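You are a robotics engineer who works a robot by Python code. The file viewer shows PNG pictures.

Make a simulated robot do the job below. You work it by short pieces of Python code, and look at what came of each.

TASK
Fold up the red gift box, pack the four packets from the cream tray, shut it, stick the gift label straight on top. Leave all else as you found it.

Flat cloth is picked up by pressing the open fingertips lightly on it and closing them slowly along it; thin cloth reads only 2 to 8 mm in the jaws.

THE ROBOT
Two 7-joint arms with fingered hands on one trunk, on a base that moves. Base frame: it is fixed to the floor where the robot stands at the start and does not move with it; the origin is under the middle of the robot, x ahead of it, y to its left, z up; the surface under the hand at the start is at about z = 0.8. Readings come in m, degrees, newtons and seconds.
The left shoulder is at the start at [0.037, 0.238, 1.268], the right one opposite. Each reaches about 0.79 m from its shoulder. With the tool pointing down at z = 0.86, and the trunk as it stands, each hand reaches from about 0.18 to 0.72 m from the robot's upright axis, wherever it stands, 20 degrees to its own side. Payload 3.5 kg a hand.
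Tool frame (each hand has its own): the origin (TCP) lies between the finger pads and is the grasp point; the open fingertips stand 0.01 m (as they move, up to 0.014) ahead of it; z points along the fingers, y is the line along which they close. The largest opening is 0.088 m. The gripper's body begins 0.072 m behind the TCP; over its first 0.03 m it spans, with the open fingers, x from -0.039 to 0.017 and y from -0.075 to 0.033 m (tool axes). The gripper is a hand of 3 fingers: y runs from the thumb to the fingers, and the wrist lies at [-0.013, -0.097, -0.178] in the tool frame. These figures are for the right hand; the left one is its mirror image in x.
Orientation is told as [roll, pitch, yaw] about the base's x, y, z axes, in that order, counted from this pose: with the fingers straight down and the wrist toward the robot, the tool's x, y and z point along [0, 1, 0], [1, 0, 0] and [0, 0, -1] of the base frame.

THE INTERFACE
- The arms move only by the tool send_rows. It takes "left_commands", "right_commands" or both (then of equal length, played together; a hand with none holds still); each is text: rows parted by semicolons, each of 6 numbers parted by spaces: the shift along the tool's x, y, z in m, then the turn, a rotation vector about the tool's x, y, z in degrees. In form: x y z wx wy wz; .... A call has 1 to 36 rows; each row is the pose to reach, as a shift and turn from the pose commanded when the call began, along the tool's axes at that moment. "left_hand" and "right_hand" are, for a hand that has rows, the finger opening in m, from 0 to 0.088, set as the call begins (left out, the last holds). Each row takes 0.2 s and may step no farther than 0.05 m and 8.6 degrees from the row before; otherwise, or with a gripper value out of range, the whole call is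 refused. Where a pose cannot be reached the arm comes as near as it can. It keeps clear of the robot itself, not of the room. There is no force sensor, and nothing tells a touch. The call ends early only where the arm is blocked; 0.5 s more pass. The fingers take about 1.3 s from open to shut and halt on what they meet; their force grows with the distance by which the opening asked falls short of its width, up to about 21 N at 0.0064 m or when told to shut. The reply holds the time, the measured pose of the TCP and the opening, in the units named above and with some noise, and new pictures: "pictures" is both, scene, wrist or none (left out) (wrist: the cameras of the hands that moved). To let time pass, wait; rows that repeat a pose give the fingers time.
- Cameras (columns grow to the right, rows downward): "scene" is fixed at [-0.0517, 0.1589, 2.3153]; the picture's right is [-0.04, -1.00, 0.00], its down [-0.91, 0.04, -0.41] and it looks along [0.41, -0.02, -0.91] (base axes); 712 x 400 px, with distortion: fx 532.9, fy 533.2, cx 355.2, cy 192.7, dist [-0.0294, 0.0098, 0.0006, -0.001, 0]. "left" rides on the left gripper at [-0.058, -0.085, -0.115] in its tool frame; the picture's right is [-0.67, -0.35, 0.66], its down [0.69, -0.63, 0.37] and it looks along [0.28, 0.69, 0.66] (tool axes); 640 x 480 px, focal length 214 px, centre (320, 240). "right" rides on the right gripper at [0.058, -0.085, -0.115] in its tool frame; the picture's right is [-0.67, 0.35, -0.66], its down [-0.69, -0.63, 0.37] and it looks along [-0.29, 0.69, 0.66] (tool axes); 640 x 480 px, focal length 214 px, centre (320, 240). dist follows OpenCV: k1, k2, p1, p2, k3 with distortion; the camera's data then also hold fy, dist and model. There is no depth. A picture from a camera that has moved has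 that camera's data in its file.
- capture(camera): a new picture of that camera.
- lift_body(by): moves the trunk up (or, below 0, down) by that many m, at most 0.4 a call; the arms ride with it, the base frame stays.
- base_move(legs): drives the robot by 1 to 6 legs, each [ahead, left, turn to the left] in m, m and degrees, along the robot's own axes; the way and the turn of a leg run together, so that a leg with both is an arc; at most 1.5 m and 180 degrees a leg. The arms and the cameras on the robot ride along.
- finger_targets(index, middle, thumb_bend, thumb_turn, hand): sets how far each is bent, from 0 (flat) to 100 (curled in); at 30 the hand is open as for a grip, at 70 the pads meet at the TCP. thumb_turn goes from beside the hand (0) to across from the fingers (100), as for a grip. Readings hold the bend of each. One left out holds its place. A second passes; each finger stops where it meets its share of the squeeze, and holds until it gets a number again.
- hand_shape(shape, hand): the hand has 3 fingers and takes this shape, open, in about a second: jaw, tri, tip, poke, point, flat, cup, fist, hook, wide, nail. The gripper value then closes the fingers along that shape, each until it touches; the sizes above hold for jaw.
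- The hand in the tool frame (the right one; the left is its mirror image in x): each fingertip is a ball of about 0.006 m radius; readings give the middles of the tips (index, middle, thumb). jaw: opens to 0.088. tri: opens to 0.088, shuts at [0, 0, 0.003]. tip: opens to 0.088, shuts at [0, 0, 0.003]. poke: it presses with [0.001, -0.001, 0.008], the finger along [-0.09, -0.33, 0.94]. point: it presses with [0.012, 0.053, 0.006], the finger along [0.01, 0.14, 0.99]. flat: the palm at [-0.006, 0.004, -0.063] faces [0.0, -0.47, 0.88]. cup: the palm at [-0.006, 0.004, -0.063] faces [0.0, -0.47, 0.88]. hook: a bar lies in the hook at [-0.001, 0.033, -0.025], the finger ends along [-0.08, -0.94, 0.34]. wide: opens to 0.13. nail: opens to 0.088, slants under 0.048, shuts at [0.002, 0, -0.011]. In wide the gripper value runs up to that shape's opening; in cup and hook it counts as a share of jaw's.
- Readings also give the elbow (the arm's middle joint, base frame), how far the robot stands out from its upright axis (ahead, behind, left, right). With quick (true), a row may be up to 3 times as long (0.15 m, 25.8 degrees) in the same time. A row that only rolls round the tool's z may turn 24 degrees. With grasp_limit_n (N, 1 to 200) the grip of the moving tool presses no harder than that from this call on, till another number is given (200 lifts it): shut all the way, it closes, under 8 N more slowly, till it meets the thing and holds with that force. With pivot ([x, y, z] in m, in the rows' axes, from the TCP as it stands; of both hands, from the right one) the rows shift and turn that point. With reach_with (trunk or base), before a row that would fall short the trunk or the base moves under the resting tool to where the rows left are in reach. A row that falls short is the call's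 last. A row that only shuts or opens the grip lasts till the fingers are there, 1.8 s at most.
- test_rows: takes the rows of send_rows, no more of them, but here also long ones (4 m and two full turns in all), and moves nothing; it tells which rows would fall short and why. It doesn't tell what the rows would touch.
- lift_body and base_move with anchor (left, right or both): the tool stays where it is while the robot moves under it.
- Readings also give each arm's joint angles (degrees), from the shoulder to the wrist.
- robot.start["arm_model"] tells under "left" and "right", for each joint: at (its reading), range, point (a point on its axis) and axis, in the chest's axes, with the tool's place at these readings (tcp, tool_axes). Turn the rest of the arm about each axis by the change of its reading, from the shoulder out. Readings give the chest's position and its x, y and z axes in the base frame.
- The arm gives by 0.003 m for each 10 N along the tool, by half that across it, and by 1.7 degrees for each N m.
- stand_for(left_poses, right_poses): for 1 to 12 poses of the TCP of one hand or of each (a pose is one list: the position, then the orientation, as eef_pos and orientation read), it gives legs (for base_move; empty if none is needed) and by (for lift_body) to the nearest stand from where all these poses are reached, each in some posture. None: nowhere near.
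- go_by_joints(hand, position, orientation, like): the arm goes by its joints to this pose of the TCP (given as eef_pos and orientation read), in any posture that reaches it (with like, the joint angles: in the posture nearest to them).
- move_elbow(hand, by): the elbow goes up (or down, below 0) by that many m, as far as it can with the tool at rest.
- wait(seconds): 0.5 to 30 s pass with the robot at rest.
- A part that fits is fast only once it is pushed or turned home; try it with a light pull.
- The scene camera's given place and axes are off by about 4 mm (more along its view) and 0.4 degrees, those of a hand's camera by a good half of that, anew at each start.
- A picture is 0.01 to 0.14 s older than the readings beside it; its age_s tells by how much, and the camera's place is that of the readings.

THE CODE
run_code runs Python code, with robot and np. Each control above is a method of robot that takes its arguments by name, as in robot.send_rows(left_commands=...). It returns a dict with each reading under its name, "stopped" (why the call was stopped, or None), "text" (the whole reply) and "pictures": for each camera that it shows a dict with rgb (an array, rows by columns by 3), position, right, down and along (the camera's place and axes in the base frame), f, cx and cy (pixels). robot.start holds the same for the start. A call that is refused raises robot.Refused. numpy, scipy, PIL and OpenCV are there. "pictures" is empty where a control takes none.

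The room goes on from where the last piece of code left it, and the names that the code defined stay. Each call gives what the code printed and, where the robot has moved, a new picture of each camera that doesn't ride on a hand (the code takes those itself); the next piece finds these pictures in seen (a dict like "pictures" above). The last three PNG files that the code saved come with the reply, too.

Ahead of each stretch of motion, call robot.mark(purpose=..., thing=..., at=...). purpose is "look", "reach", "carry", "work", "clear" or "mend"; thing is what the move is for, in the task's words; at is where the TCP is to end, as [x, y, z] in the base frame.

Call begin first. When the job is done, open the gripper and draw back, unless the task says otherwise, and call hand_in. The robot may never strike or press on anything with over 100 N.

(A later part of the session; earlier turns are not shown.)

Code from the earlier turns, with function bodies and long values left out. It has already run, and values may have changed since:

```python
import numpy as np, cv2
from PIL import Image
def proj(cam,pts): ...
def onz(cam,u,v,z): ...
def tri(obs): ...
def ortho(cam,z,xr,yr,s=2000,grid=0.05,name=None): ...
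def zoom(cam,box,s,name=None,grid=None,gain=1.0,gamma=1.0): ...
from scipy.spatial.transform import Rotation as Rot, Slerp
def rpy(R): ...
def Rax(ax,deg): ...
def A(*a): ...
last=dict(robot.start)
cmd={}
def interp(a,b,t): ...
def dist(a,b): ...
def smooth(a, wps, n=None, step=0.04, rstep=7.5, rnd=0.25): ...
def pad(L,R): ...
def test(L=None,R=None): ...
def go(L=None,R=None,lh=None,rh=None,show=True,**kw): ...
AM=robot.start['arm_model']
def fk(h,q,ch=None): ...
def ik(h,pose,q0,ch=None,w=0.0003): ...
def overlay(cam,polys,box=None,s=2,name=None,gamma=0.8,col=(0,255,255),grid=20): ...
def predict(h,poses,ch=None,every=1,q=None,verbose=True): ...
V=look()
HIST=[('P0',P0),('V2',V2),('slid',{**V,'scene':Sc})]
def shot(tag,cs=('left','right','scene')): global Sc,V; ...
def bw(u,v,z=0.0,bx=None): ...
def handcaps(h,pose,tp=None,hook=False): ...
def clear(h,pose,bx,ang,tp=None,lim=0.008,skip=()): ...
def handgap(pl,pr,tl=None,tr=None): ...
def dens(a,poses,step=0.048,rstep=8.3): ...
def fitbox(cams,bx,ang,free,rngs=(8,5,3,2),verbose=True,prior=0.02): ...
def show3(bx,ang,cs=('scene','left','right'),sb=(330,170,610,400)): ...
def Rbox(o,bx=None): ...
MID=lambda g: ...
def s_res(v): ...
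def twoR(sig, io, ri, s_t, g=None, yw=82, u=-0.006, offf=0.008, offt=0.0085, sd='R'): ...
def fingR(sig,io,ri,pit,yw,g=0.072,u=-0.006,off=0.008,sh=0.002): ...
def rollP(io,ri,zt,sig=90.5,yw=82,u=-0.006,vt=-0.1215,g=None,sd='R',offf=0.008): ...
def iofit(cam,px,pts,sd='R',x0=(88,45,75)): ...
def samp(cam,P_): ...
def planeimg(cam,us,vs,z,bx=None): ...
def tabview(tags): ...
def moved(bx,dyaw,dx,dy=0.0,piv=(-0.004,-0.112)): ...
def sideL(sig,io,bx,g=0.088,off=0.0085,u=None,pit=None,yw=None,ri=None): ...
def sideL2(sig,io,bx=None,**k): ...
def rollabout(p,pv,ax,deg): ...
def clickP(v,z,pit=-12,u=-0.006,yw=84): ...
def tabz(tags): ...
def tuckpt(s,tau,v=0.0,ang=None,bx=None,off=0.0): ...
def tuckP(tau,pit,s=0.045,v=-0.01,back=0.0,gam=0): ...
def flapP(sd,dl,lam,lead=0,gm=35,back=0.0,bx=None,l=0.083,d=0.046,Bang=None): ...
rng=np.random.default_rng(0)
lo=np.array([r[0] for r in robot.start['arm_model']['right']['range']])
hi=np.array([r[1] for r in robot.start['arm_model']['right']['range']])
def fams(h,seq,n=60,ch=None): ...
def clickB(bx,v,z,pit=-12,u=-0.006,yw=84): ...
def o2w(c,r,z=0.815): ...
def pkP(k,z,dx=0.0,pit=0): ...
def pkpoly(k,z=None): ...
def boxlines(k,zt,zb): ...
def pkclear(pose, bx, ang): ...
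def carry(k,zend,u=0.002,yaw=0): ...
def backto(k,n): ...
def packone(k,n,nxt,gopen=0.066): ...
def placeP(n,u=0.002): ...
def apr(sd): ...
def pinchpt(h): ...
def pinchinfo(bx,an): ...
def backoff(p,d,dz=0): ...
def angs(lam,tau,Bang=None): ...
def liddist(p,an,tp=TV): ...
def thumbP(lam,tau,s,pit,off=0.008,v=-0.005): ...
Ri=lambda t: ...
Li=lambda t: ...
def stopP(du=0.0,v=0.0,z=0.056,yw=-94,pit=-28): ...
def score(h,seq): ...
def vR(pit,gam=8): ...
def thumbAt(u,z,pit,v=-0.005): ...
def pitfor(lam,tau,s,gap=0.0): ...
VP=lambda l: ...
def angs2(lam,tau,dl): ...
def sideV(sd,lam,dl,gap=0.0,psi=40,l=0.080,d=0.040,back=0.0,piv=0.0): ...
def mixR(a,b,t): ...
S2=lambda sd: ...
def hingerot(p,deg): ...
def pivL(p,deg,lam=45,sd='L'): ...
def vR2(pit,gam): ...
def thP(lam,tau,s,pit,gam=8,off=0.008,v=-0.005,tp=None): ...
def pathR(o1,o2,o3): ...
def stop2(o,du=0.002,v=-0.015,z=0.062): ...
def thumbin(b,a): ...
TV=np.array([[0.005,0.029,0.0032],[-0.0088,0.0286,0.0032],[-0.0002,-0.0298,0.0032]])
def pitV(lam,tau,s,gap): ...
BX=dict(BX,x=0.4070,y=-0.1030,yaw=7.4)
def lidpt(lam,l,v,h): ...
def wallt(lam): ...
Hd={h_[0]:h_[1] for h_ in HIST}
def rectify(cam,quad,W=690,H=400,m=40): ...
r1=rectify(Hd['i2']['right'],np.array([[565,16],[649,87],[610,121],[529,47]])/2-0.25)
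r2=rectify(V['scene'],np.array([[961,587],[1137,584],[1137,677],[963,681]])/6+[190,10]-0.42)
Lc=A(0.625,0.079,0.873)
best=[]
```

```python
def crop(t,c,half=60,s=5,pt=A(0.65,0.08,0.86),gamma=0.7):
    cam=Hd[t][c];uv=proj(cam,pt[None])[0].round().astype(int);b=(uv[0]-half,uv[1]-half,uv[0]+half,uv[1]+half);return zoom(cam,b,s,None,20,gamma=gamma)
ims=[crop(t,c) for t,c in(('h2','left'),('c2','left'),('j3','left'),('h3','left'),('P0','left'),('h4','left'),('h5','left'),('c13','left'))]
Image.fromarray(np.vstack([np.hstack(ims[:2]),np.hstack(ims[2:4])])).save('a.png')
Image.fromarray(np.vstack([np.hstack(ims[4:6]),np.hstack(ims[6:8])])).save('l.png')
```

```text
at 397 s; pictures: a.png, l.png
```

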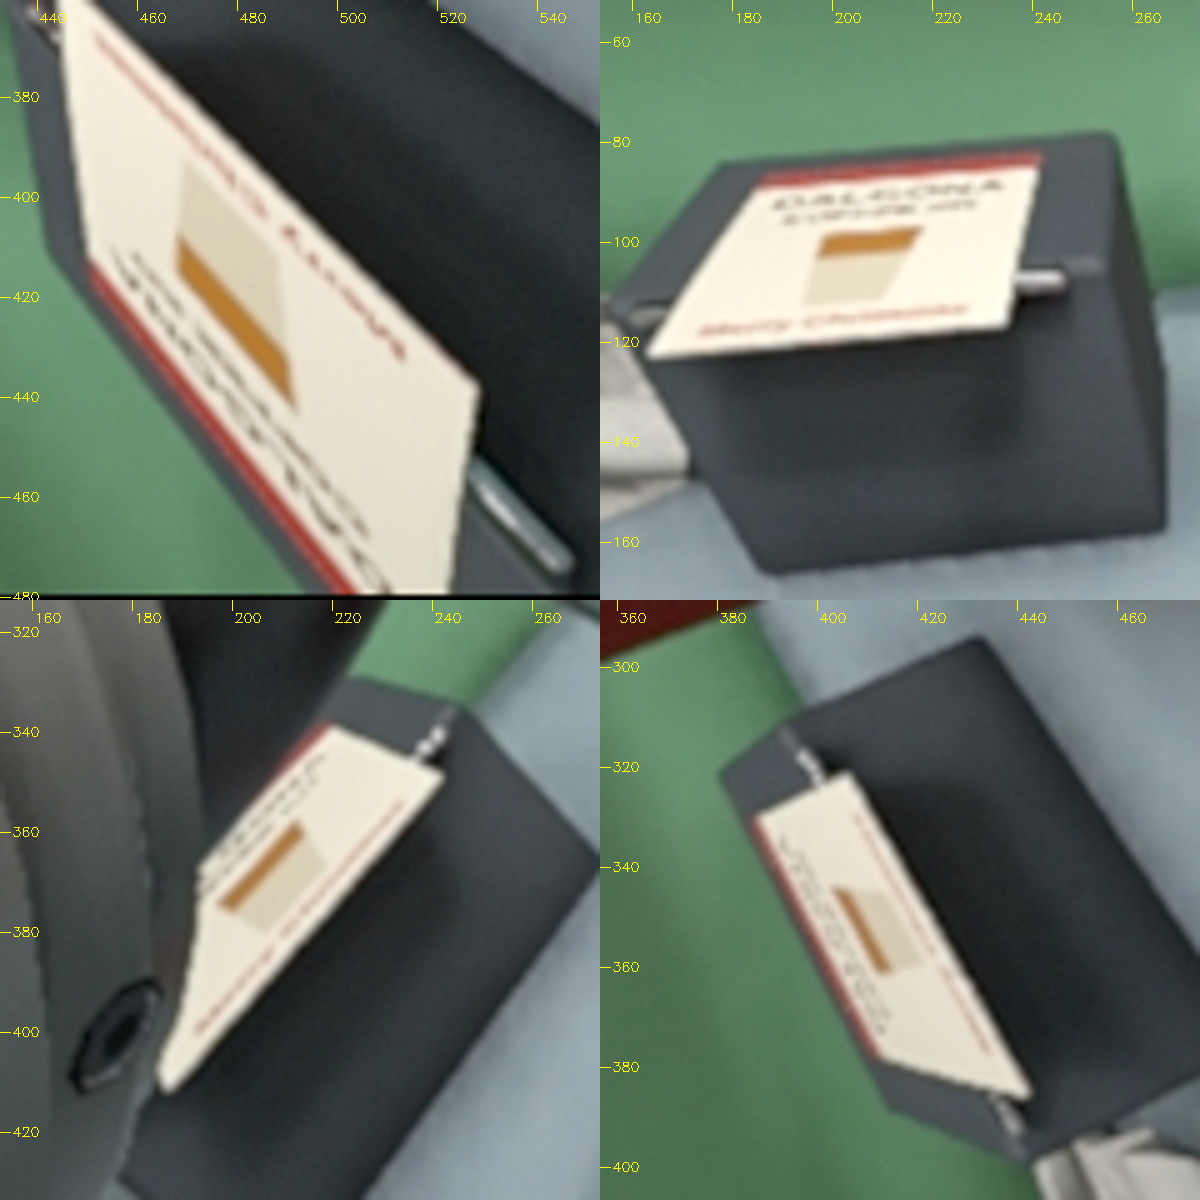

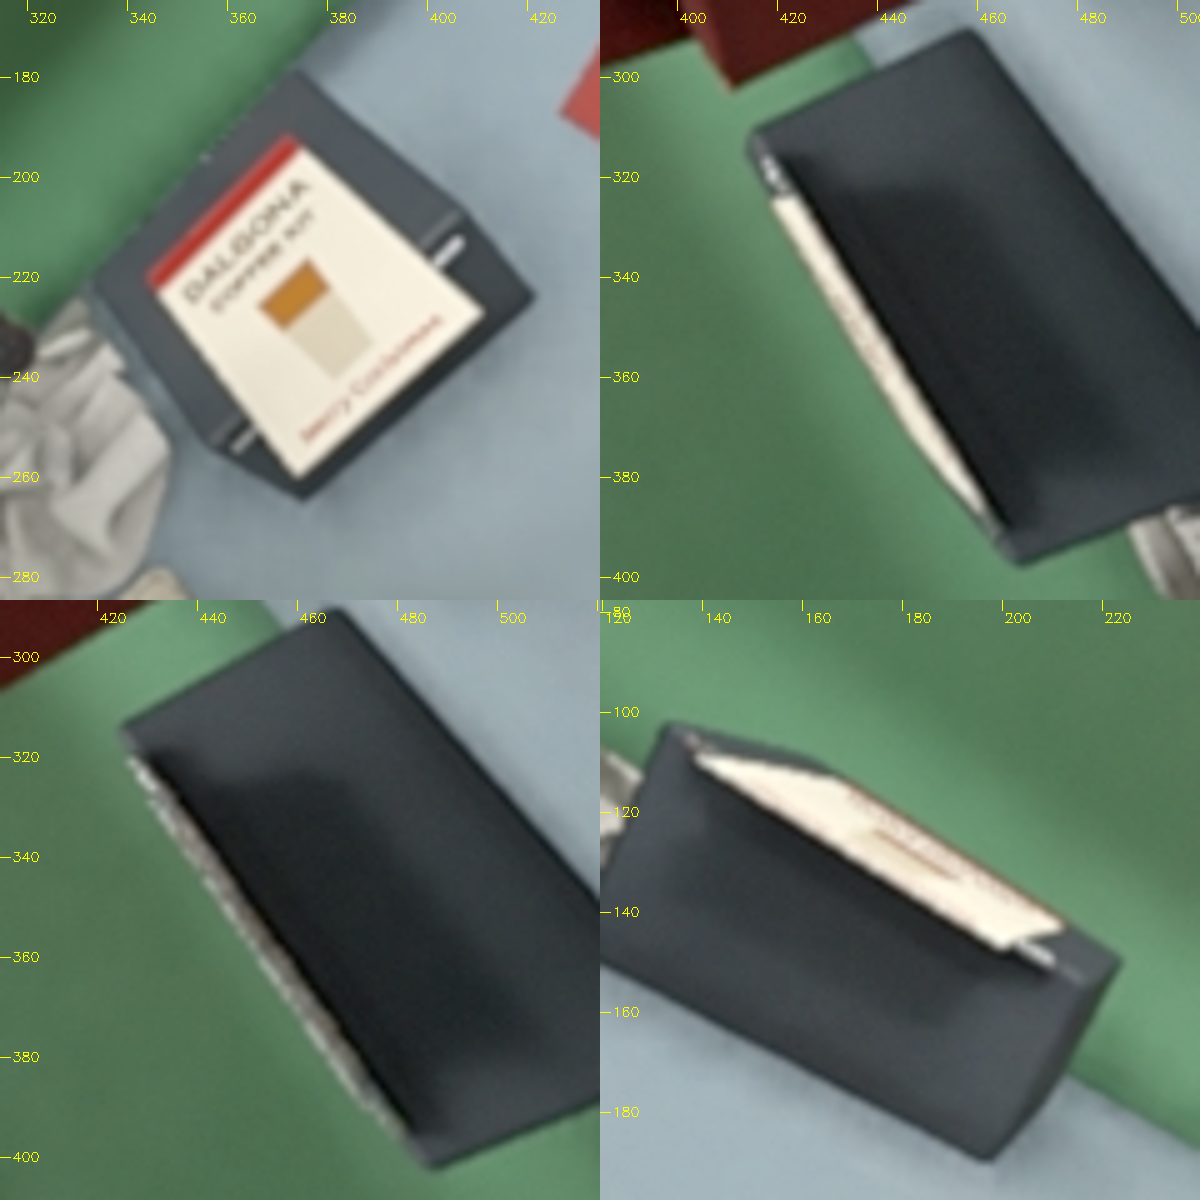

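```python
def Rup(yaw,tilt=0,roll=0):
    # palm-up pinch: tool z forward (yaw about base z), pointing down by tilt, thumb on top
    R_=np.c_[A(0,-1,0),A(0,0,-1),A(1,0,0)]
    return Rax('z',yaw)@Rax('y',tilt)@Rax('x',roll)@R_
print(np.linalg.det(Rup(0)),cmd['left'][1].round(2))
for psi in(0,-20,-35):
    pk=(A(0.602,0.079+0.0005*-psi,0.873),Rup(psi));pl_=(bw(-0.05,-0.02+0.0005*-psi,0.10),Rup(psi+7.6,12))
    seq=[pk]+dens(pk,[(pk[0]+A(-0.04,0,0.06),pk[1]),(pl_[0]+A(0,0,0.04),pl_[1]),pl_])
    print('psi',psi,'rot from now',round(dist(cmd['left'],pk)[1]))
    seen_=[]
    for e,mg,Q,E in fams('left',seq,n=30):
        key=(np.sign(Q[0][5]),round(Q[0][4]/60),round(Q[0][6]/60))
        if key in seen_ or e>3: continue
        seen_.append(key);print('  ',round(e,1),round(mg),Q[0].round(0),Q[-1].round(0),E[0].round(2),E[-1].round(2))
print(last['stands out'],last['chest position'])
```

```text
1.0 [[ 0.99  0.1  -0.  ]
 [ 0.09 -0.89 -0.44]
 [-0.05  0.44 -0.9 ]]
psi 0 rot from now 140
   0.0 30 [ 73.  45. -78.  80.  38. -57. -84.] [  86.   20.  -84.  110.   81. -125.  -22.] [0.23 0.26 1.06] [0.27 0.12 1.08]
   0.1 22 [ 66.  44. -67.  80.  36. -60. -91.] [  75.   18.  -76.  110.   79. -136.  -25.] [0.22 0.26 1.03] [0.25 0.12 1.03]
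   0.0 4 [  47.   24.  -25.   79.   26.  -68. -123.] [  30.  -13.  -40.  108.   16. -132.  -89.] [0.17 0.2  0.93] [0.07 0.02 0.87]
   0.0 2 [ 110.   30. -145.   79.   30.  -35.  -26.] [ 137.    3. -128.  109.   84.  -60.  -13.] [0.27 0.15 1.2 ] [ 0.2  -0.03  1.29]
   0.1 2 [ 43.  14. -12.  79. 162.  69.   6.] [ 56.   9. -59. 109. 123. 150.  18.] [0.16 0.16 0.91] [0.19 0.11 0.94]
psi -20 rot from now 149
   0.0 20 [  94.   50. -118.   79.   10.  -19.  -60.] [ 118.   24. -118.  121.   62.  -75.  -27.] [0.25 0.26 1.16] [0.26 0.09 1.24]
   0.0 20 [  62.   50.  -62.   79.   50.  -36. -131.] [  68.   29.  -71.  121.   63. -117.  -57.] [0.2  0.29 1.04] [0.24 0.19 1.01]
   0.0 2 [ 53. -14.  45.  79. 162.  78. -70.] [ 17. -18. -31. 119. 116. 115. -27.] [0.17 0.04 0.92] [0.01 0.01 0.86]
   0.0 2 [ 107.   39. -145.   78.  -23.  -23.   -3.] [ 136.   10. -133.  120.   55.  -55.  -11.] [0.26 0.19 1.2 ] [0.21 0.   1.3 ]
psi -35 rot from now 156
   0.0 16 [  86.   55. -107.   71.   -9.    5.  -72.] [ 119.   31. -123.  125.   45.  -62.  -38.] [0.23 0.28 1.13] [0.26 0.13 1.25]
   0.1 8 [  84.   55. -103.   71.  -32.    5.  -51.] [ 129.   23. -132.  125.   38.  -55.  -24.] [0.23 0.29 1.12] [0.24 0.08 1.29]
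   0.0 2 [ 60.  -9.  57.  71. 162.  92. -95.] [ 14. -21. -22. 123. 128. 114. -49.] [0.2  0.06 0.95] [-0.    0.01  0.86]
[0.642, 0.262, 0.397, 0.377] [-0.0841, -0.1134, 1.1373]
at 397 s; pictures: none, as the robot has not moved
```

```python
b2,a2=fitbox([V['right'],V['scene'],V['left']],BX,angs2(90,90,89),['x','y','yaw'],rngs=(4,3,2))
ANC=angs2(90,90,89)
GL=0.030;TL3=np.array([[-0.005,0.021,0.003],[0.009,0.021,0.003],[0,-0.021,0.002]]);TLc=np.array([[-0.004,0.003,0.002],[0.008,0.004,0.002],[0,-0.007,0.002]])
pk=(A(0.6023,0.079,0.872),Rup(0))
q_,e_,pts_=ik('left',pk,A(73,45,-78,80,-142,57,96));print(q_.round(0),e_,pts_[3].round(3))
for al in(8,11,14):
    for tp_,nm in((TLc,'shut'),(np.array([[-0.005,0.011,0.003],[0.009,0.011,0.003],[0,-0.011,0.002]]),'10mm')):
        pl_=(bw(0.0575-0.103*np.cos(np.radians(al)),-0.02,0.0795+0.103*np.sin(np.radians(al))),Rup(7.6,al))
        print(al,nm,clear('left',pl_,BX,ANC,tp_,lim=0.012))
seq=dens(pk,[(pk[0]+A(-0.04,0,0.05),pk[1]),(pl_[0]+A(0,0,0.03),pl_[1]),pl_])
o=predict('left',seq,q=q_);print(np.array([x_[0] for x_ in o]).round(0))
ims=[ortho(Hd[t][c],0.873,(0.57,0.73),(0.01,0.15),s=4000,grid=0.02) for t,c in(('P0','left'),('c2','left'),('j6','scene'),('h2','left'))]
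Image.fromarray(np.vstack([np.hstack(ims[:2]),np.hstack(ims[2:])])).save('a.png')
```

```text
fit {'x': 0.4064, 'y': -0.1054, 'z': 0.8017, 'yaw': 7.8} {'B': 89.5, 'lid': 90.5, 'F': 89.1, 'eBR': 90.0, 'eFR': 90.0, 'eBL': 90.0, 'eFL': 90.0, 'SR': 90.0, 'spR': 90.0, 'IR': 90.0, 'SL': 90.0, 'spL': 90.0, 'IL': 90.0, 'tuck': 90.0, 'dL': 89.0, 'dR': 89.0} n [134, 190, 51] med 0.57
[ 100.   40. -124.   79. -162.   41.  106.] (np.float64(0.0018242776691776124), np.float64(1.4370270530440197)) [0.267 0.199 1.169]
8 shut index2/F:-6 index2/lid:-5 index2/tuck:-5 middle2/F:-4 middle2/lid:-3 middle2/tuck:-3 index3/lid:-1 middle3/lid:0 index3/tuck:1 middle3/tuck:1 index3/F:3 middle3/F:3 index1/F:4 middle1/F:6 index1/tuck:7 index1/lid:8 middle1/lid:9 middle1/tuck:9
8 10mm middle2/F:-8 index2/F:-7 index2/tuck:-7 middle2/lid:-7 index3/lid:-6 middle2/tuck:-6 middle3/lid:-6 index2/lid:-4 index3/tuck:-2 middle3/tuck:-2 middle3/F:1 index3/F:2 index1/F:3 middle1/F:5 index1/tuck:7 middle1/tuck:9 index1/lid:10 middle1/lid:10
11 shut index2/F:0 index2/lid:1 index2/tuck:1 middle2/F:2 middle2/lid:3 middle2/tuck:3 index1/F:4 index3/lid:5 index3/tuck:6 middle3/lid:6 middle1/F:7 middle3/tuck:7 index1/lid:8 index1/tuck:8 index3/F:8 middle3/F:8 middle1/lid:11 middle1/tuck:11
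11 10mm index2/F:-8 index2/lid:-8 index2/tuck:-8 index3/lid:-5 middle2/F:-5 middle2/lid:-4 middle2/tuck:-4 middle3/lid:-2 index3/tuck:-1 middle3/tuck:0 index3/F:2 middle3/F:3 index1/F:4 middle1/F:5 index1/tuck:7 index1/lid:8 middle1/lid:9 middle1/tuck:9
14 shut index2/F:6 index2/lid:7 index2/tuck:7 index1/F:8 middle2/F:8 middle2/tuck:9 middle2/lid:10 index1/lid:11 index1/tuck:11 index3/lid:11 middle1/F:11 index3/tuck:12
14 10mm index2/F:-2 index2/lid:-1 index2/tuck:-1 index3/lid:1 middle2/F:1 middle2/lid:2 middle2/tuck:2 index3/tuck:3 index1/F:4 middle3/lid:4 index3/F:5 middle3/tuck:5 middle1/F:7 middle3/F:7 index1/lid:8 index1/tuck:8 middle1/lid:11 middle1/tuck:11
left max err 2.4mm 2.0deg elbow z min 1.204 end [0.242 0.024 1.263] wrist z 1.0 1.073 q [ 126.   13. -119.  108. -136.   74.  119.]
[[ 107.   42. -128.   88. -162.   44.  109.]
 [ 111.   46. -129.   95. -162.   47.  108.]
 [ 118.   39. -135.  102. -162.   52.  118.]
 [ 121.   35. -133.  107. -157.   58.  118.]
 [ 124.   30. -130.  110. -151.   62.  118.]
 [ 126.   26. -126.  112. -145.   67.  118.]
 [ 128.   21. -122.  112. -138.   70.  117.]
 [ 129.   16. -117.  110. -132.   74.  116.]
 [ 126.   13. -119.  108. -136.   74.  119.]]
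at 397 s; pictures: a.png
```

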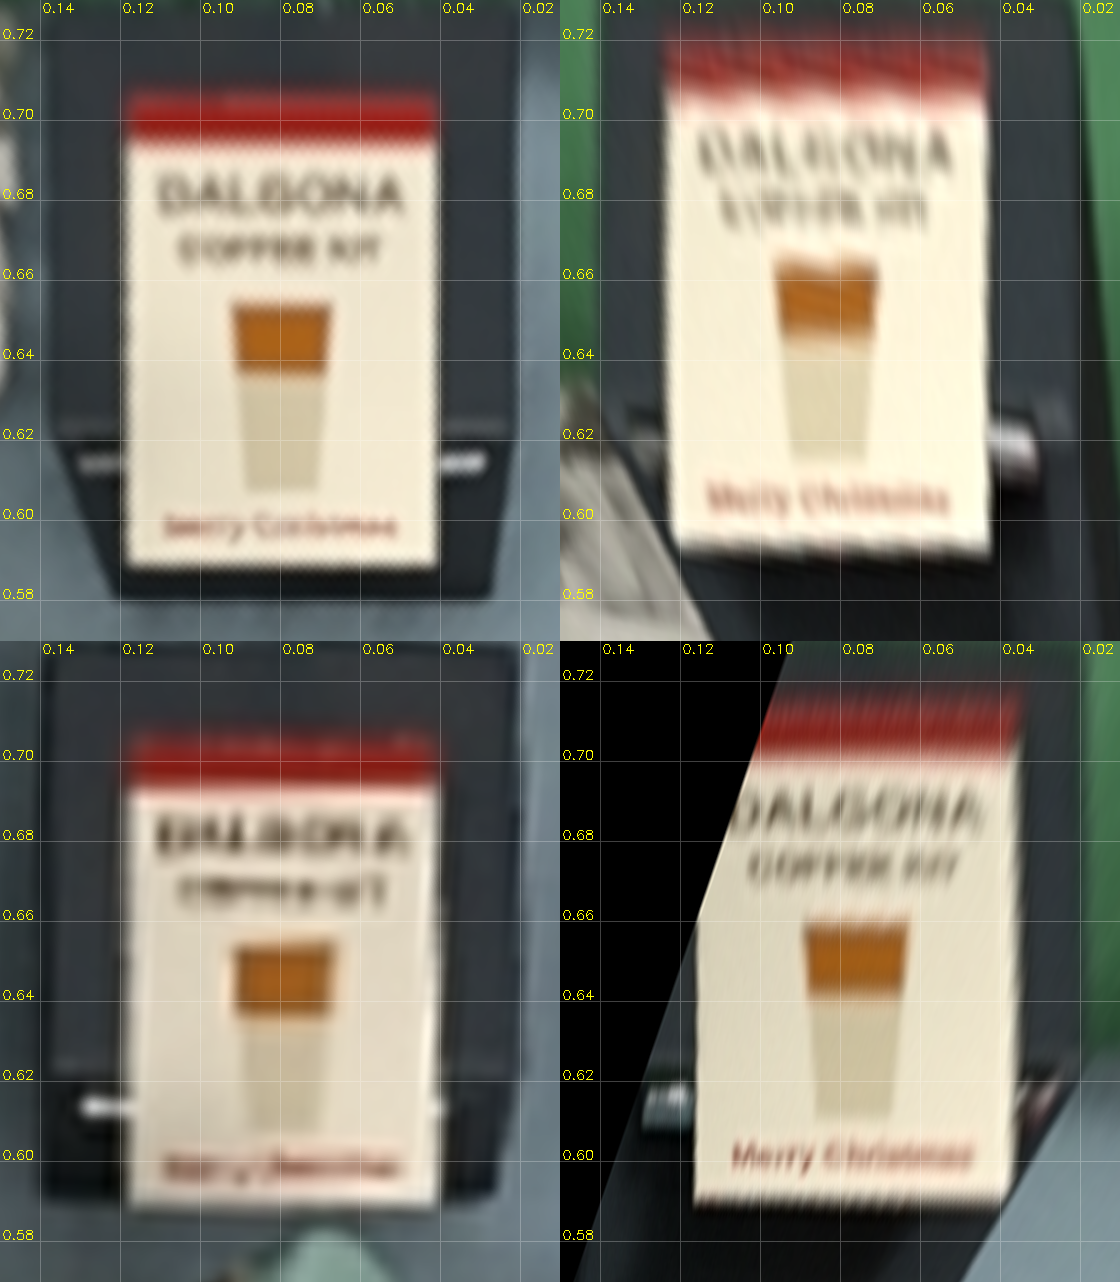

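```python
for q in(A(73,45,-78,80,38,-57,-84),A(73,45,-78,80,-142,57,96)):
    p,R_,pts=fk('left',q);print(p.round(3),R_.round(2).tolist())
print(AM['left'].keys());print(np.round(AM['left']['axis'],2),np.round(AM['left']['point'],3),AM['left']['at'],AM['left']['range'])
```

```text
[0.603 0.076 0.874] [[-0.0, -0.0, 1.0], [-1.0, 0.0, -0.0], [-0.0, -1.0, -0.0]]
[0.539 0.068 0.803] [[0.6, -0.18, 0.78], [-0.65, -0.67, 0.35], [0.46, -0.72, -0.52]]
dict_keys(['at', 'range', 'point', 'axis', 'slides', 'tcp', 'tool_axes'])
[[ 0.   -0.96 -0.3 ]
 [ 0.64 -0.23  0.73]
 [-0.73 -0.47  0.49]
 [-0.21 -0.54 -0.82]
 [-0.28  0.83 -0.48]
 [-0.97  0.19 -0.15]
 [-0.63 -0.    0.77]] [[ 0.037  0.173  0.001]
 [ 0.052  0.238  0.008]
 [ 0.119  0.28  -0.036]
 [ 0.292  0.359 -0.132]
 [ 0.345  0.286 -0.098]
 [ 0.399  0.124 -0.005]
 [ 0.434  0.124 -0.048]] [50.16, 34.67, -37.71, 114.75, 75.04, -125.93, 102.51] [[-66.0, 170.0], [-23.0, 147.0], [-147.0, 147.0], [2.0, 144.0], [-164.0, 164.0], [-164.0, 164.0], [-172.0, 172.0]]
at 397 s; pictures: none, as the robot has not moved
```

```python
def sols(h,pose,n=80):
    out=[]
    for i in range(n):
        q=np.r_[rng.uniform(30,130),rng.uniform(10,80),rng.uniform(-130,-30),rng.uniform(40,120),rng.uniform(-160,160,3)]
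        for k in range(3): q,e,pts=ik(h,pose,q)
        if e[0]<0.0005 and e[1]<0.3: out.append((q,pts[3],min((q-lo)[4:].min(),(hi-q)[4:].min())))
    return out
for psi in(-15,0,12,25):
    S_=sols('left',(A(0.600,0.079,0.874),Rup(psi)),50)
    for sg in(1,-1):
        c=sorted([s for s in S_ if np.sign(s[0][5])==sg and s[1][2]>0.95],key=lambda s:s[1][2])
        print(psi,sg,[(s[0].round().astype(int).tolist(),round(s[1][2],2)) for s in c[::max(1,len(c)//3)]])
```

```text
-15 1 [([53, 42, -46, 81, -162, 49, 24], np.float64(0.99)), ([59, 47, -57, 81, -160, 45, 35], np.float64(1.02)), ([79, 52, -91, 81, -162, 33, 70], np.float64(1.1))]
-15 -1 [([53, 42, -46, 81, 44, -49, -130], np.float64(0.99)), ([71, 51, -77, 81, 40, -38, -106], np.float64(1.07)), ([101, 44, -129, 81, 10, -26, -42], np.float64(1.18)), ([109, 37, -145, 80, -5, -27, -13], np.float64(1.2))]
0 1 []
0 -1 [([51, 32, -37, 80, 30, -67, -113], np.float64(0.96)), ([70, 45, -74, 81, 37, -58, -86], np.float64(1.05)), ([97, 42, -119, 81, 37, -45, -54], np.float64(1.16))]
12 1 [([54, 28, -41, 76, 162, 78, 40], np.float64(0.96)), ([95, 38, -114, 77, -162, 59, 97], np.float64(1.14)), ([95, 38, -114, 77, -162, 59, 97], np.float64(1.14))]
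12 -1 [([58, 32, -48, 77, 30, -77, -90], np.float64(0.98)), ([74, 40, -78, 77, 41, -71, -71], np.float64(1.06)), ([94, 39, -110, 77, 49, -60, -53], np.float64(1.14)), ([111, 25, -145, 76, 52, -42, -31], np.float64(1.2))]
25 1 [([58, 20, -39, 68, 150, 89, 44], np.float64(0.96)), ([65, 27, -55, 68, 162, 88, 56], np.float64(1.0)), ([96, 31, -113, 68, -156, 69, 96], np.float64(1.13))]
25 -1 [([56, 18, -34, 68, 18, -88, -87], np.float64(0.95)), ([74, 32, -73, 69, 44, -85, -63], np.float64(1.04)), ([98, 30, -117, 68, 64, -67, -45], np.float64(1.14))]
at 397 s; pictures: none, as the robot has not moved
```

```python
BX=dict(BX,x=0.4064,y=-0.1050,yaw=7.8)
def boxd(P,lo_,hi_): return np.linalg.norm(P-np.clip(P,lo_,hi_),axis=1).min()
def envclear(h,p,tp,lim=0.02):
    o=[]
    for nm,a,b,r in handcaps(h,p,tp):
        s=np.linspace(a,b,8)
        for n,l_,h_ in(('disp',A(.612,.02,.8),A(.735,.142,.872)),('label',A(.589,.04,.873),A(.707,.119,.876)),('tray',A(.28,.195,.8),A(.65,.352,.83)),('shelf',A(.607,-1,1.13),A(.9,1,1.3))):
            d=boxd(s,l_,h_)-r
            if d<lim:o.append((round(d*1000),nm,n))
    return ' '.join('%s/%s:%d'%(a,b,d) for d,a,b in sorted(o)[:4])
pre=(A(0.555,0.079,0.879),Rup(0,0,0))
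q0=A(*last['left_joint angles']);q1=ik('left',pre,A(73,48,-78,90,38,-57,-84))[0];print(q1.round(0))
for t in np.linspace(0,1,13):
    p,R_,pts=fk('left',q0+(q1-q0)*t);print(round(t,2),p.round(3),np.round(rpy(R_)),round(dist((p,R_),pre)[1]),clear('left',(p,R_),BX,ANC,TL3)[:60],'|',envclear('left',(p,R_),TL3))
```

```text
[ 70.  51. -77.  95.  37. -66. -77.]
0.0 [ 0.486 -0.083  0.857] [ -3. -26. -83.] 140 index2/B:0 index2/lid:0 index3/B:2 index3/lid:2 thumb1/B:4 t | 
0.08 [ 0.511 -0.089  0.867] [ 15. -29. -92.] 132  | 
0.17 [ 0.534 -0.09   0.878] [ 32. -27. -99.] 123  | 
0.25 [ 0.556 -0.085  0.89 ] [  47.  -22. -102.] 115 cam/SL:4 cam/spL:4 cam/B:6 cam/eBL:7 | 
0.33 [ 0.574 -0.074  0.9  ] [  59.  -15. -103.] 106 cam/SL:8 | 
0.42 [ 0.589 -0.059  0.908] [  68.   -6. -100.] 96  | 
0.5 [ 0.598 -0.04   0.912] [ 76.   5. -97.] 86  | 
0.58 [ 0.603 -0.019  0.913] [ 82.  16. -92.] 74  | 
0.67 [0.602 0.003 0.911] [ 87.  29. -87.] 62  | 
0.75 [0.597 0.025 0.906] [ 92.  42. -82.] 48  | index3/disp:15
0.83 [0.586 0.045 0.899] [ 97.  57. -78.] 33  | index3/label:-3 index2/label:6 middle3/label:11 index3/disp:15
0.92 [0.572 0.063 0.89 ] [101.  73. -75.] 17  | middle3/label:5 index3/label:7
1.0 [0.555 0.079 0.879] [  17.   90. -163.] 0  |
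at 397 s; pictures: none, as the robot has not moved
```

```python
def resample(P,step=0.04,rstep=8.0,n=None):
    c=np.r_[0,np.cumsum([max(dist(a,b)[0]/step,dist(a,b)[1]/rstep,1e-9) for a,b in zip(P,P[1:])])]
    n=n or int(np.ceil(c[-1]+0.95));w=np.ones(n);w[0]=0.6;w[-1]=0.45;out=[]
    for t in np.cumsum(w)/w.sum()*c[-1]:
        i=int(np.clip(np.searchsorted(c,t)-1,0,len(P)-2));out.append(interp(P[i],P[i+1],min(1,(t-c[i])/(c[i+1]-c[i]))))
    return out
pk=(A(0.598,0.079,0.874),Rup(0))
q1=ik('left',pk,A(73,45,-78,80,38,-57,-84))[0]
ts=np.linspace(0,1,61);Rj=[fk('left',q0+(q1-q0)*t)[1] for t in ts]
from scipy.interpolate import PchipInterpolator as Pch
c0=cmd['left'][0]
pos=Pch([0,0.12,0.3,0.55,0.8,0.92,1],[c0,c0+A(0.018,0.004,0.03),A(0.53,-0.055,0.925),A(0.538,0.0,0.92),A(0.54,0.06,0.888),A(0.56,0.077,0.876),pk[0]])
for nm,Rs in(('joint',Rj),('slerp',[mixR(cmd['left'][1],pk[1],t) for t in ts])):
    Rs=[Rs[int(min(60,round(60*t/0.95)))] for t in ts]
    P_=[cmd['left']]+[(pos(t),R_) for t,R_ in zip(ts[1:-1],Rs[1:-1])]+[pk]
    LL=resample(P_);o=predict('left',LL,verbose=False);Q=np.array([x_[0] for x_ in o])
    print(nm,len(LL),score('left',LL));print(Q[:,4:].T.round(0))
    print([clear('left',p,BX,ANC,TL3)[:30]+envclear('left',p,TL3,0.012) for p in LL])
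    print(test(LL,None))
    if nm=='joint':LJ=LL
    else: LS=LL
```

```text
joint 24 (np.float64(0.14524521209025149), np.float64(2.0000000000000284), np.float64(14.905066529974036), array([ 111,   31, -145,   81,   30,  -36,  -25]))
[[-55. -55. -56. -57. -59. -61. -64. -68. -69. -57. -46. -36. -28. -21.
  -15.  -9.  -3.   2.   8.  13.  18.  23.  29.  30.]
 [ 56.  51.  46.  41.  35.  29.  23.  16.   5.  -9. -19. -28. -34. -40.
  -44. -48. -51. -52. -53. -53. -50. -46. -40. -36.]
 [ 80.  77.  74.  71.  69.  68.  68.  70.  74.  70.  62.  53.  46.  39.
   33.  27.  21.  15.   9.   4.  -2. -10. -23. -25.]]
['index2/B:4 index2/lid:4 index3', '', '', '', '', '', '', '', '', '', '', '', '', '', 'palm/B:6 palm/lid:6', 'palm/B:-3 palm/lid:-3 palm/SL:', 'palm/SL:-7 palm/B:-5 palm/eBL:', 'palm/SL:1 palm/spL:3 palm/B:4 ', 'palm/SL:8', '', '', '', '', 'index3/disp:5 middle3/disp:5']
every row is in reach
left fingertips at the last pose, as now bent (base frame): [[0.601, 0.084, 0.846], [0.601, 0.07, 0.846], [0.6, 0.079, 0.902]]
slerp 20 (np.float64(6.554568137815762), np.float64(2.0000000000000284), np.float64(14.927855589796494), array([ 104,   38, -129,   80, -162,   41,  111]))
[[ -57.  -60.  -64.  -67.  -70.  -74.  -78.  -82.  -87.  -92.  -98. -106.
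  -114. -125. -136. -148. -158. -162. -162. -162.]
 [  60.   61.   62.   62.   64.   64.   62.   61.   58.   56.   54.   52.
    50.   49.   49.   51.   52.   46.   43.   41.]
 [  82.   81.   80.   79.   78.   76.   76.   76.   77.   78.   80.   83.
    87.   91.   95.   97.   99.  111.  113.  111.]]
['index2/B:6 index2/lid:6 index3', '', '', '', '', '', '', '', '', '', '', '', '', '', 'palm/SL:4 palm/B:6 palm/spL:6 ', '', '', '', '', 'index3/disp:5 middle3/disp:5']
left hand would fall short: row 18, 19, 20 (row 18: joint 5 at its end (1 is at the shoulder); short by 0.003 m and 2.0 degrees; another posture of the arm reaches the last pose; with reach_with the robot looks for a place from which the rows are in reach)
left fingertips at the last pose, as now bent (base frame): [[0.601, 0.084, 0.846], [0.601, 0.07, 0.846], [0.6, 0.079, 0.902]]
at 397 s; pictures: scene
```

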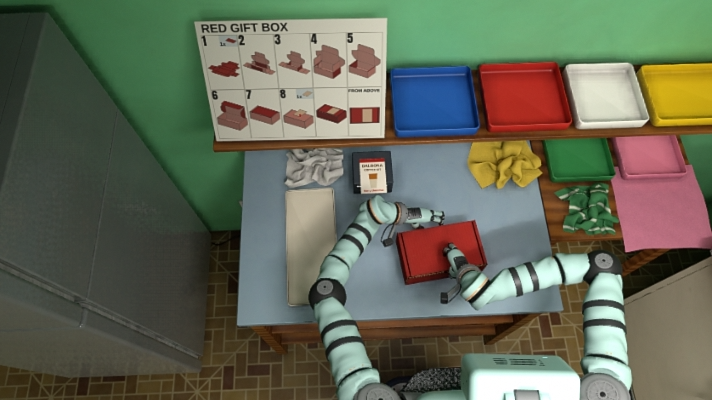

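```python
pos=Pch([0,0.12,0.3,0.55,0.74,0.89,1],[c0,c0+A(0.018,0.004,0.03),A(0.54,-0.055,0.925),A(0.562,0.0,0.938),A(0.552,0.062,0.912),A(0.556,0.079,0.88),pk[0]])
Rs=[Rj[int(min(60,round(60*t/0.95)))] for t in ts]
P_=[cmd['left']]+[(pos(t),R_) for t,R_ in zip(ts[1:-1],Rs[1:-1])]+[pk]
LL=resample(P_,rstep=8.2);o=predict('left',LL,verbose=False);Q=np.array([x_[0] for x_ in o])
print(len(LL),score('left',LL),max(dist(a,b)[1] for a,b in zip([cmd['left']]+LL,LL)));print(Q[:,4:].T.round(0))
print([clear('left',p,BX,ANC,TL3,lim=0.015)[:30]+envclear('left',p,TL3,0.012) for p in LL])
RW=(bw(0.045,-0.085,0.145),Rbox([0,0,90]))
RR=smooth(cmd['right'],[(cmd['right'][0]+A(0,0,0.045),mixR(cmd['right'][1],RW[1],0.05)),RW],step=0.025,rstep=7)
print(len(RR),score('right',RR),[clear('right',p,BX,ANC,TV)[:20] for p in RR[:4]])
a_l,a_r=pad(LL,RR);print([round(handgap(a,b,TL3,TV)[0],3) for a,b in zip(a_l,a_r)])
print(test(LL,RR))
```

```text
24 (np.float64(0.1606553192495656), np.float64(2.0000000000000284), np.float64(14.825384600875218), array([ 111,   31, -145,   81,   30,  -36,  -26])) 7.881353718211575
[[-55. -55. -56. -57. -59. -61. -64. -67. -70. -63. -50. -38. -30. -23.
  -17. -12.  -6.  -1.   5.  11.  16.  23.  29.  30.]
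 [ 56.  51.  46.  41.  35.  31.  25.  19.  10.  -3. -14. -23. -30. -35.
  -40. -44. -47. -49. -50. -50. -48. -46. -40. -36.]
 [ 80.  77.  74.  71.  69.  67.  66.  67.  71.  71.  65.  56.  49.  42.
   36.  30.  24.  19.  13.   8.   2. -10. -23. -26.]]
['index2/B:4 index2/lid:4 index3', 'index3/B:10 index3/lid:10 inde', '', '', '', '', '', '', '', '', '', '', '', '', '', '', '', '', '', '', '', '', '', 'index3/disp:5 middle3/disp:5']
15 (np.float64(0.047783291815018766), np.float64(23.053696384724844), np.float64(16.53877231958207), array([ 84,  42, -64,  68, 139, -85, -35])) ['thumb3/F:7', '', '', '']
[np.float64(0.068), np.float64(0.063), np.float64(0.057), np.float64(0.052), np.float64(0.047), np.float64(0.048), np.float64(0.05), np.float64(0.053), np.float64(0.058), np.float64(0.064), np.float64(0.073), np.float64(0.079), np.float64(0.091), np.float64(0.107), np.float64(0.126), np.float64(0.146), np.float64(0.163), np.float64(0.175), np.float64(0.173), np.float64(0.173), np.float64(0.171), np.float64(0.161), np.float64(0.15), np.float64(0.147)]
every row is in reach
left fingertips at the last pose, as now bent (base frame): [[0.601, 0.084, 0.846], [0.601, 0.07, 0.846], [0.6, 0.079, 0.902]]
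right fingertips at the last pose, as now bent (base frame): [[0.454, -0.155, 0.944], [0.468, -0.153, 0.944], [0.467, -0.212, 0.945]]
at 397 s; pictures: scene
```

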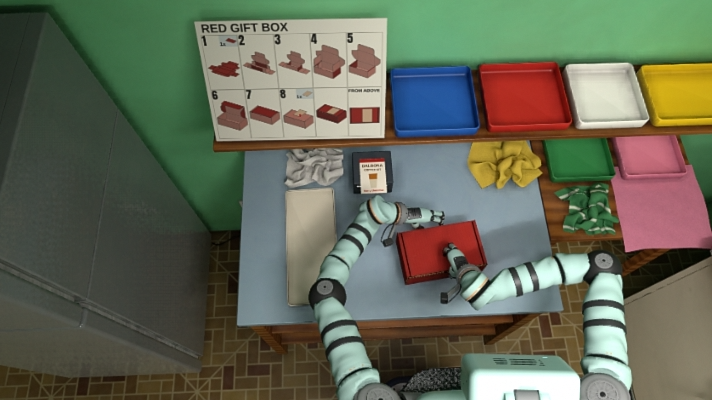

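```python
robot.mark(purpose='reach',thing='gift label',at=[float(v_) for v_ in pk[0]])
go(LL,RR,lh=GL)
shot('k0')
show3(None,ANC,sb=(330,130,560,310))
```

```text
t 402.8 stopped None
left [0.5997 0.079  0.8732] [124.9  89.6 -55.1] err mm [ 1.7  0.  -0.8] 0.4deg gap 0.028 [56.0, 56.0, 57.0, 100.0] q [105.7, 37.4, -133.7, 82.3, 32.5, -40.7, -37.8] elb [0.268, 0.1844, 1.1904]
right [ 0.4634 -0.1827  0.9467] [-0.1 -0.3 97.6] err mm [0.9 0.4 0. ] 0.4deg gap 0.0445 [49.0, 49.0, 50.0, 100.0] q [87.1, 43.9, -69.2, 70.1, 141.9, -80.7, -37.3] elb [0.2568, -0.4556, 1.1315]
  | left joints allow a turn about the tool's z of: [200.0, -240.0] / right joints allow a turn about the tool's z of: [190.0, -50.0]
at 403 s; pictures: scene, a.png, l.png, r.png
```

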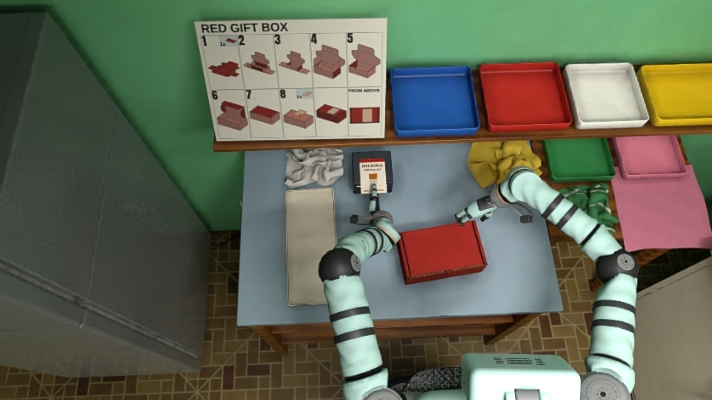

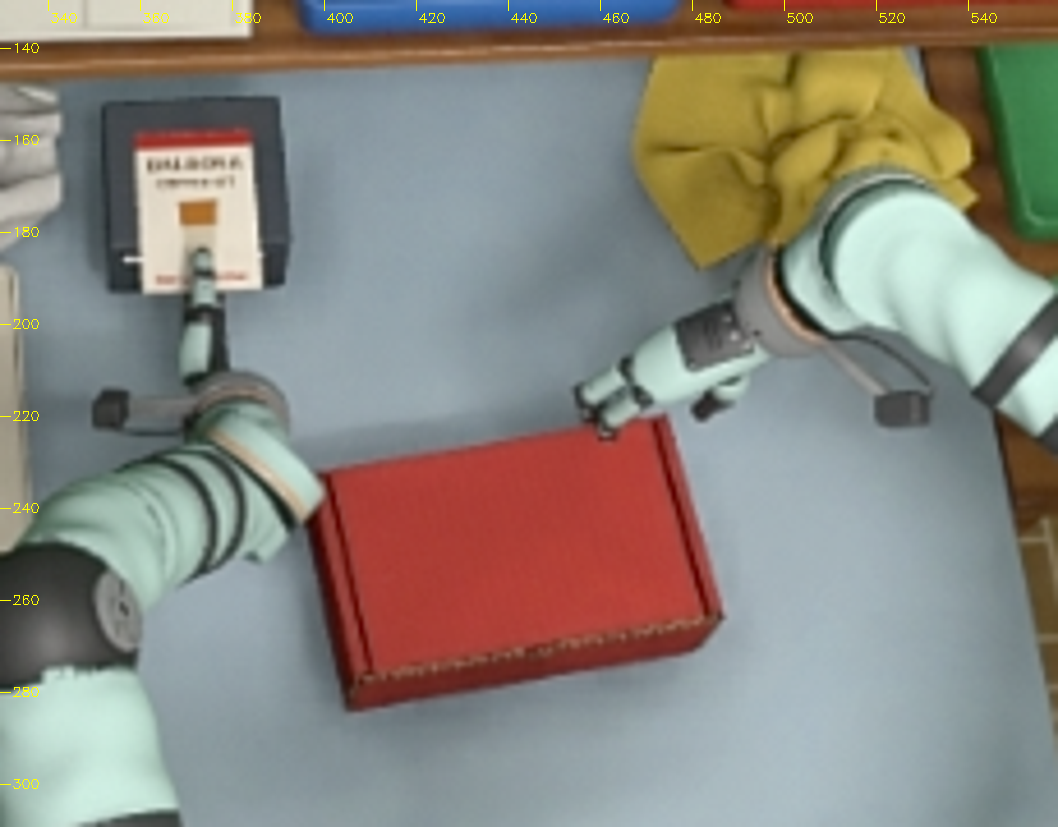

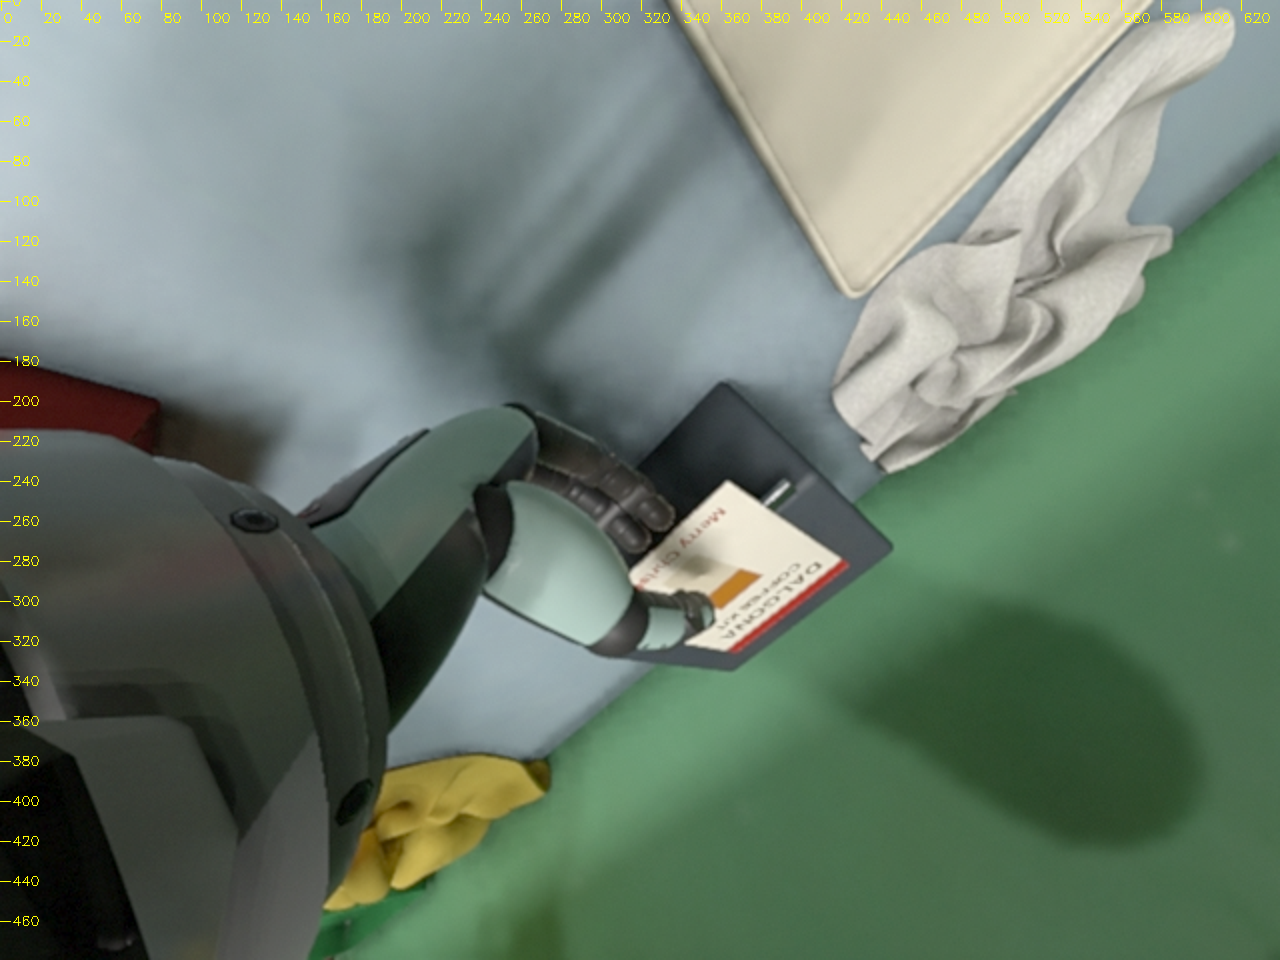

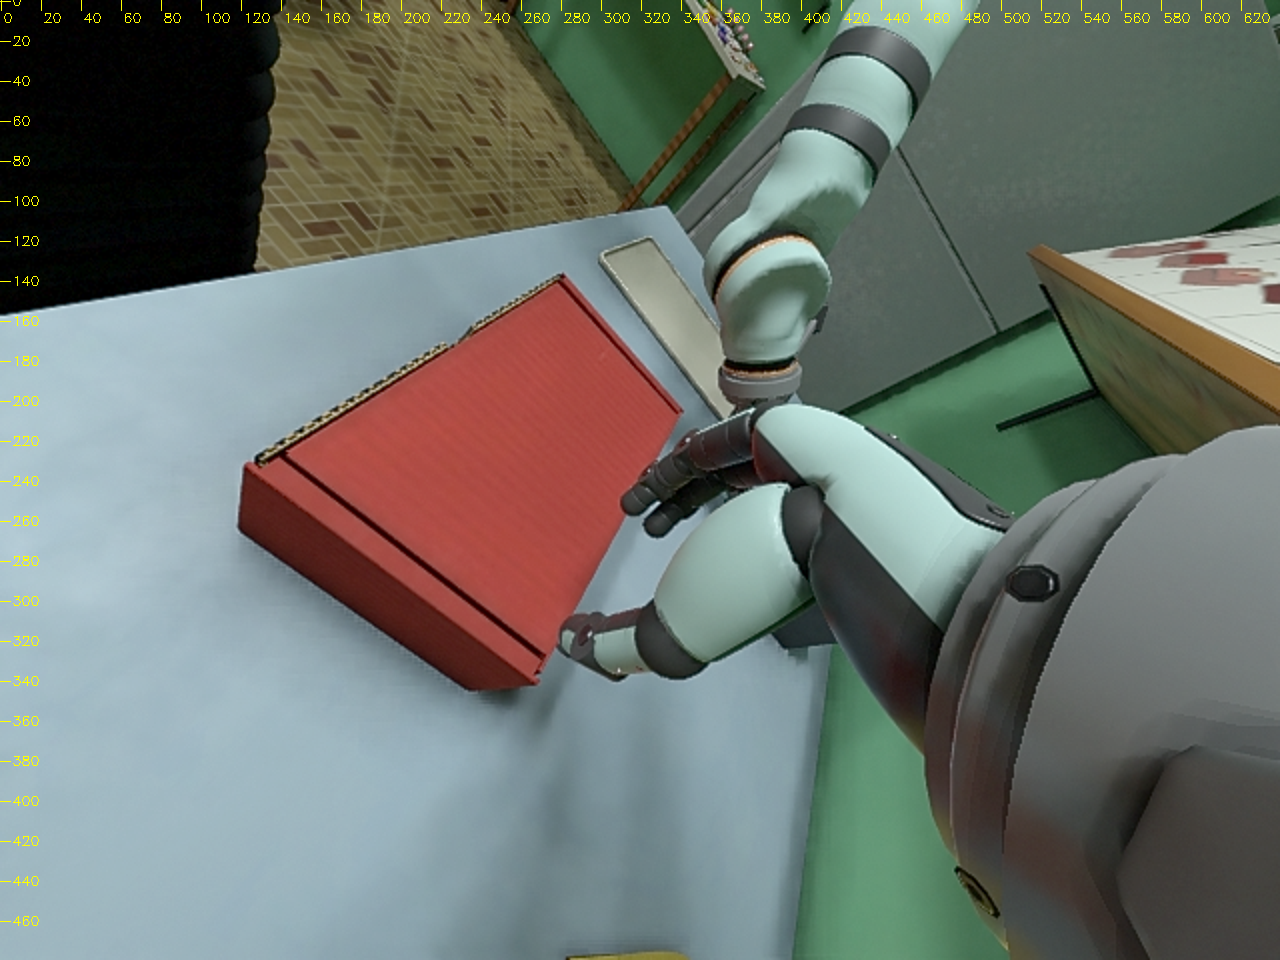

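```python
from scipy.ndimage import map_coordinates as mapc
def lightness(cam):
    a=cam['rgb'].astype(float);return a[...,0]
def labcorners(p):  # p: centre xyz, rotvec deg ; label 0.117 x 0.078
    Rm=Rot.from_rotvec(np.radians(p[3:6])).as_matrix();return p[:3]+np.array([[-LW/2,LH/2,0],[-LW/2,-LH/2,0],[LW/2,-LH/2,0],[LW/2,LH/2,0]])@Rm.T
LW,LH=0.117,0.078
cam=V['left']
print('FL',tri([(cam,363.6,240.0),(Hd['P0']['left'],373.8,259.8)]),tri([(cam,363.6,240.0),(V['scene'],360.7,193.2)]))
print('BL',tri([(cam,424.2,282.0),(Hd['P0']['left'],343.3,220.0)]),tri([(cam,424.2,282.0),(V['scene'],358.8,158.5)]))
for z in(0.872,0.874,0.876): print(z,onz(cam,363.6,240,z).round(4),onz(cam,424.2,282,z).round(4),onz(cam,366,326,z).round(4))
overlay(cam,{'l':labcorners(A(0.6475,0.0795,0.874,0,0,0))},(290,210,450,345),7,'l.png',gamma=0.8);None
```

```text
FL (array([0.5912, 0.1185, 0.8697]), [0.0005143445383918703, 0.0005143445383919422]) (array([0.5917, 0.1177, 0.8688]), [0.0002390959368496835, 0.0002390959368496719])
BL (array([0.7067, 0.1186, 0.8726]), [0.0004095436032243245, 0.00040954360322429355]) (array([0.7063, 0.1181, 0.8725]), [0.00015903042038296677, 0.00015903042038294414])
0.872 [0.5877 0.1188 0.872 ] [0.7076 0.1181 0.872 ] [0.7048 0.0381 0.872 ]
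0.874 [0.5851 0.1193 0.874 ] [0.7022 0.1187 0.874 ] [0.6995 0.0405 0.874 ]
0.876 [0.5825 0.1198 0.876 ] [0.6969 0.1192 0.876 ] [0.6942 0.0429 0.876 ]
at 403 s; pictures: l.png
```

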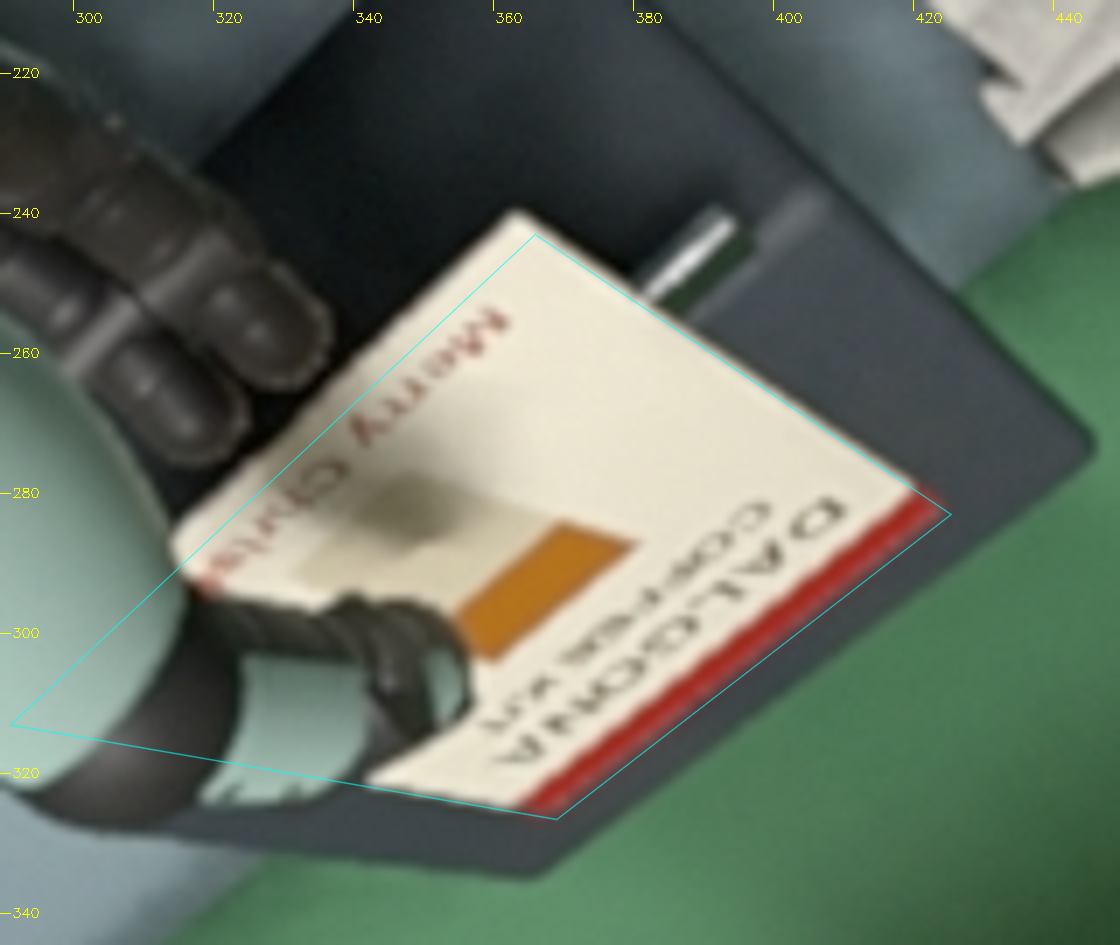

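```python
pk=(A(0.5968,0.079,0.8712),Rup(0))
go([pk,pk,pk],None,lh=0.0,grasp_limit_n=12)
print(last['left_fingertips'])
shot('k1')
zoom(V['left'],(260,190,470,350),5.5,'l.png',grid=20,gamma=0.8);zoom(V['scene'],(330,130,420,230),9,'a.png',grid=20);None
```

```text
t 403.9 stopped None
left [0.5979 0.079  0.8715] [131.5  89.6 -48.7] err mm [1.1 0.  0.3] 0.4deg gap 0.0 [68.0, 70.0, 68.0, 100.0] q [104.3, 38.2, -131.7, 82.3, 32.5, -41.5, -39.4] elb [0.2674, 0.1861, 1.1873]
right [ 0.4633 -0.1827  0.9469] [-0.1 -0.3 97.6] err mm [0.8 0.4 0.2] 0.4deg gap 0.0445 [49.0, 49.0, 50.0, 100.0] q [87.0, 43.8, -69.2, 70.0, 141.9, -80.7, -37.4] elb [0.2568, -0.4556, 1.1315]
  | left joints allow a turn about the tool's z of: [200.0, -240.0]
[[-0.0053, 0.0044, 0.004], [0.0089, 0.0047, 0.0039], [0.0004, -0.0099, 0.0036]]
at 404 s; pictures: scene, l.png, a.png
```

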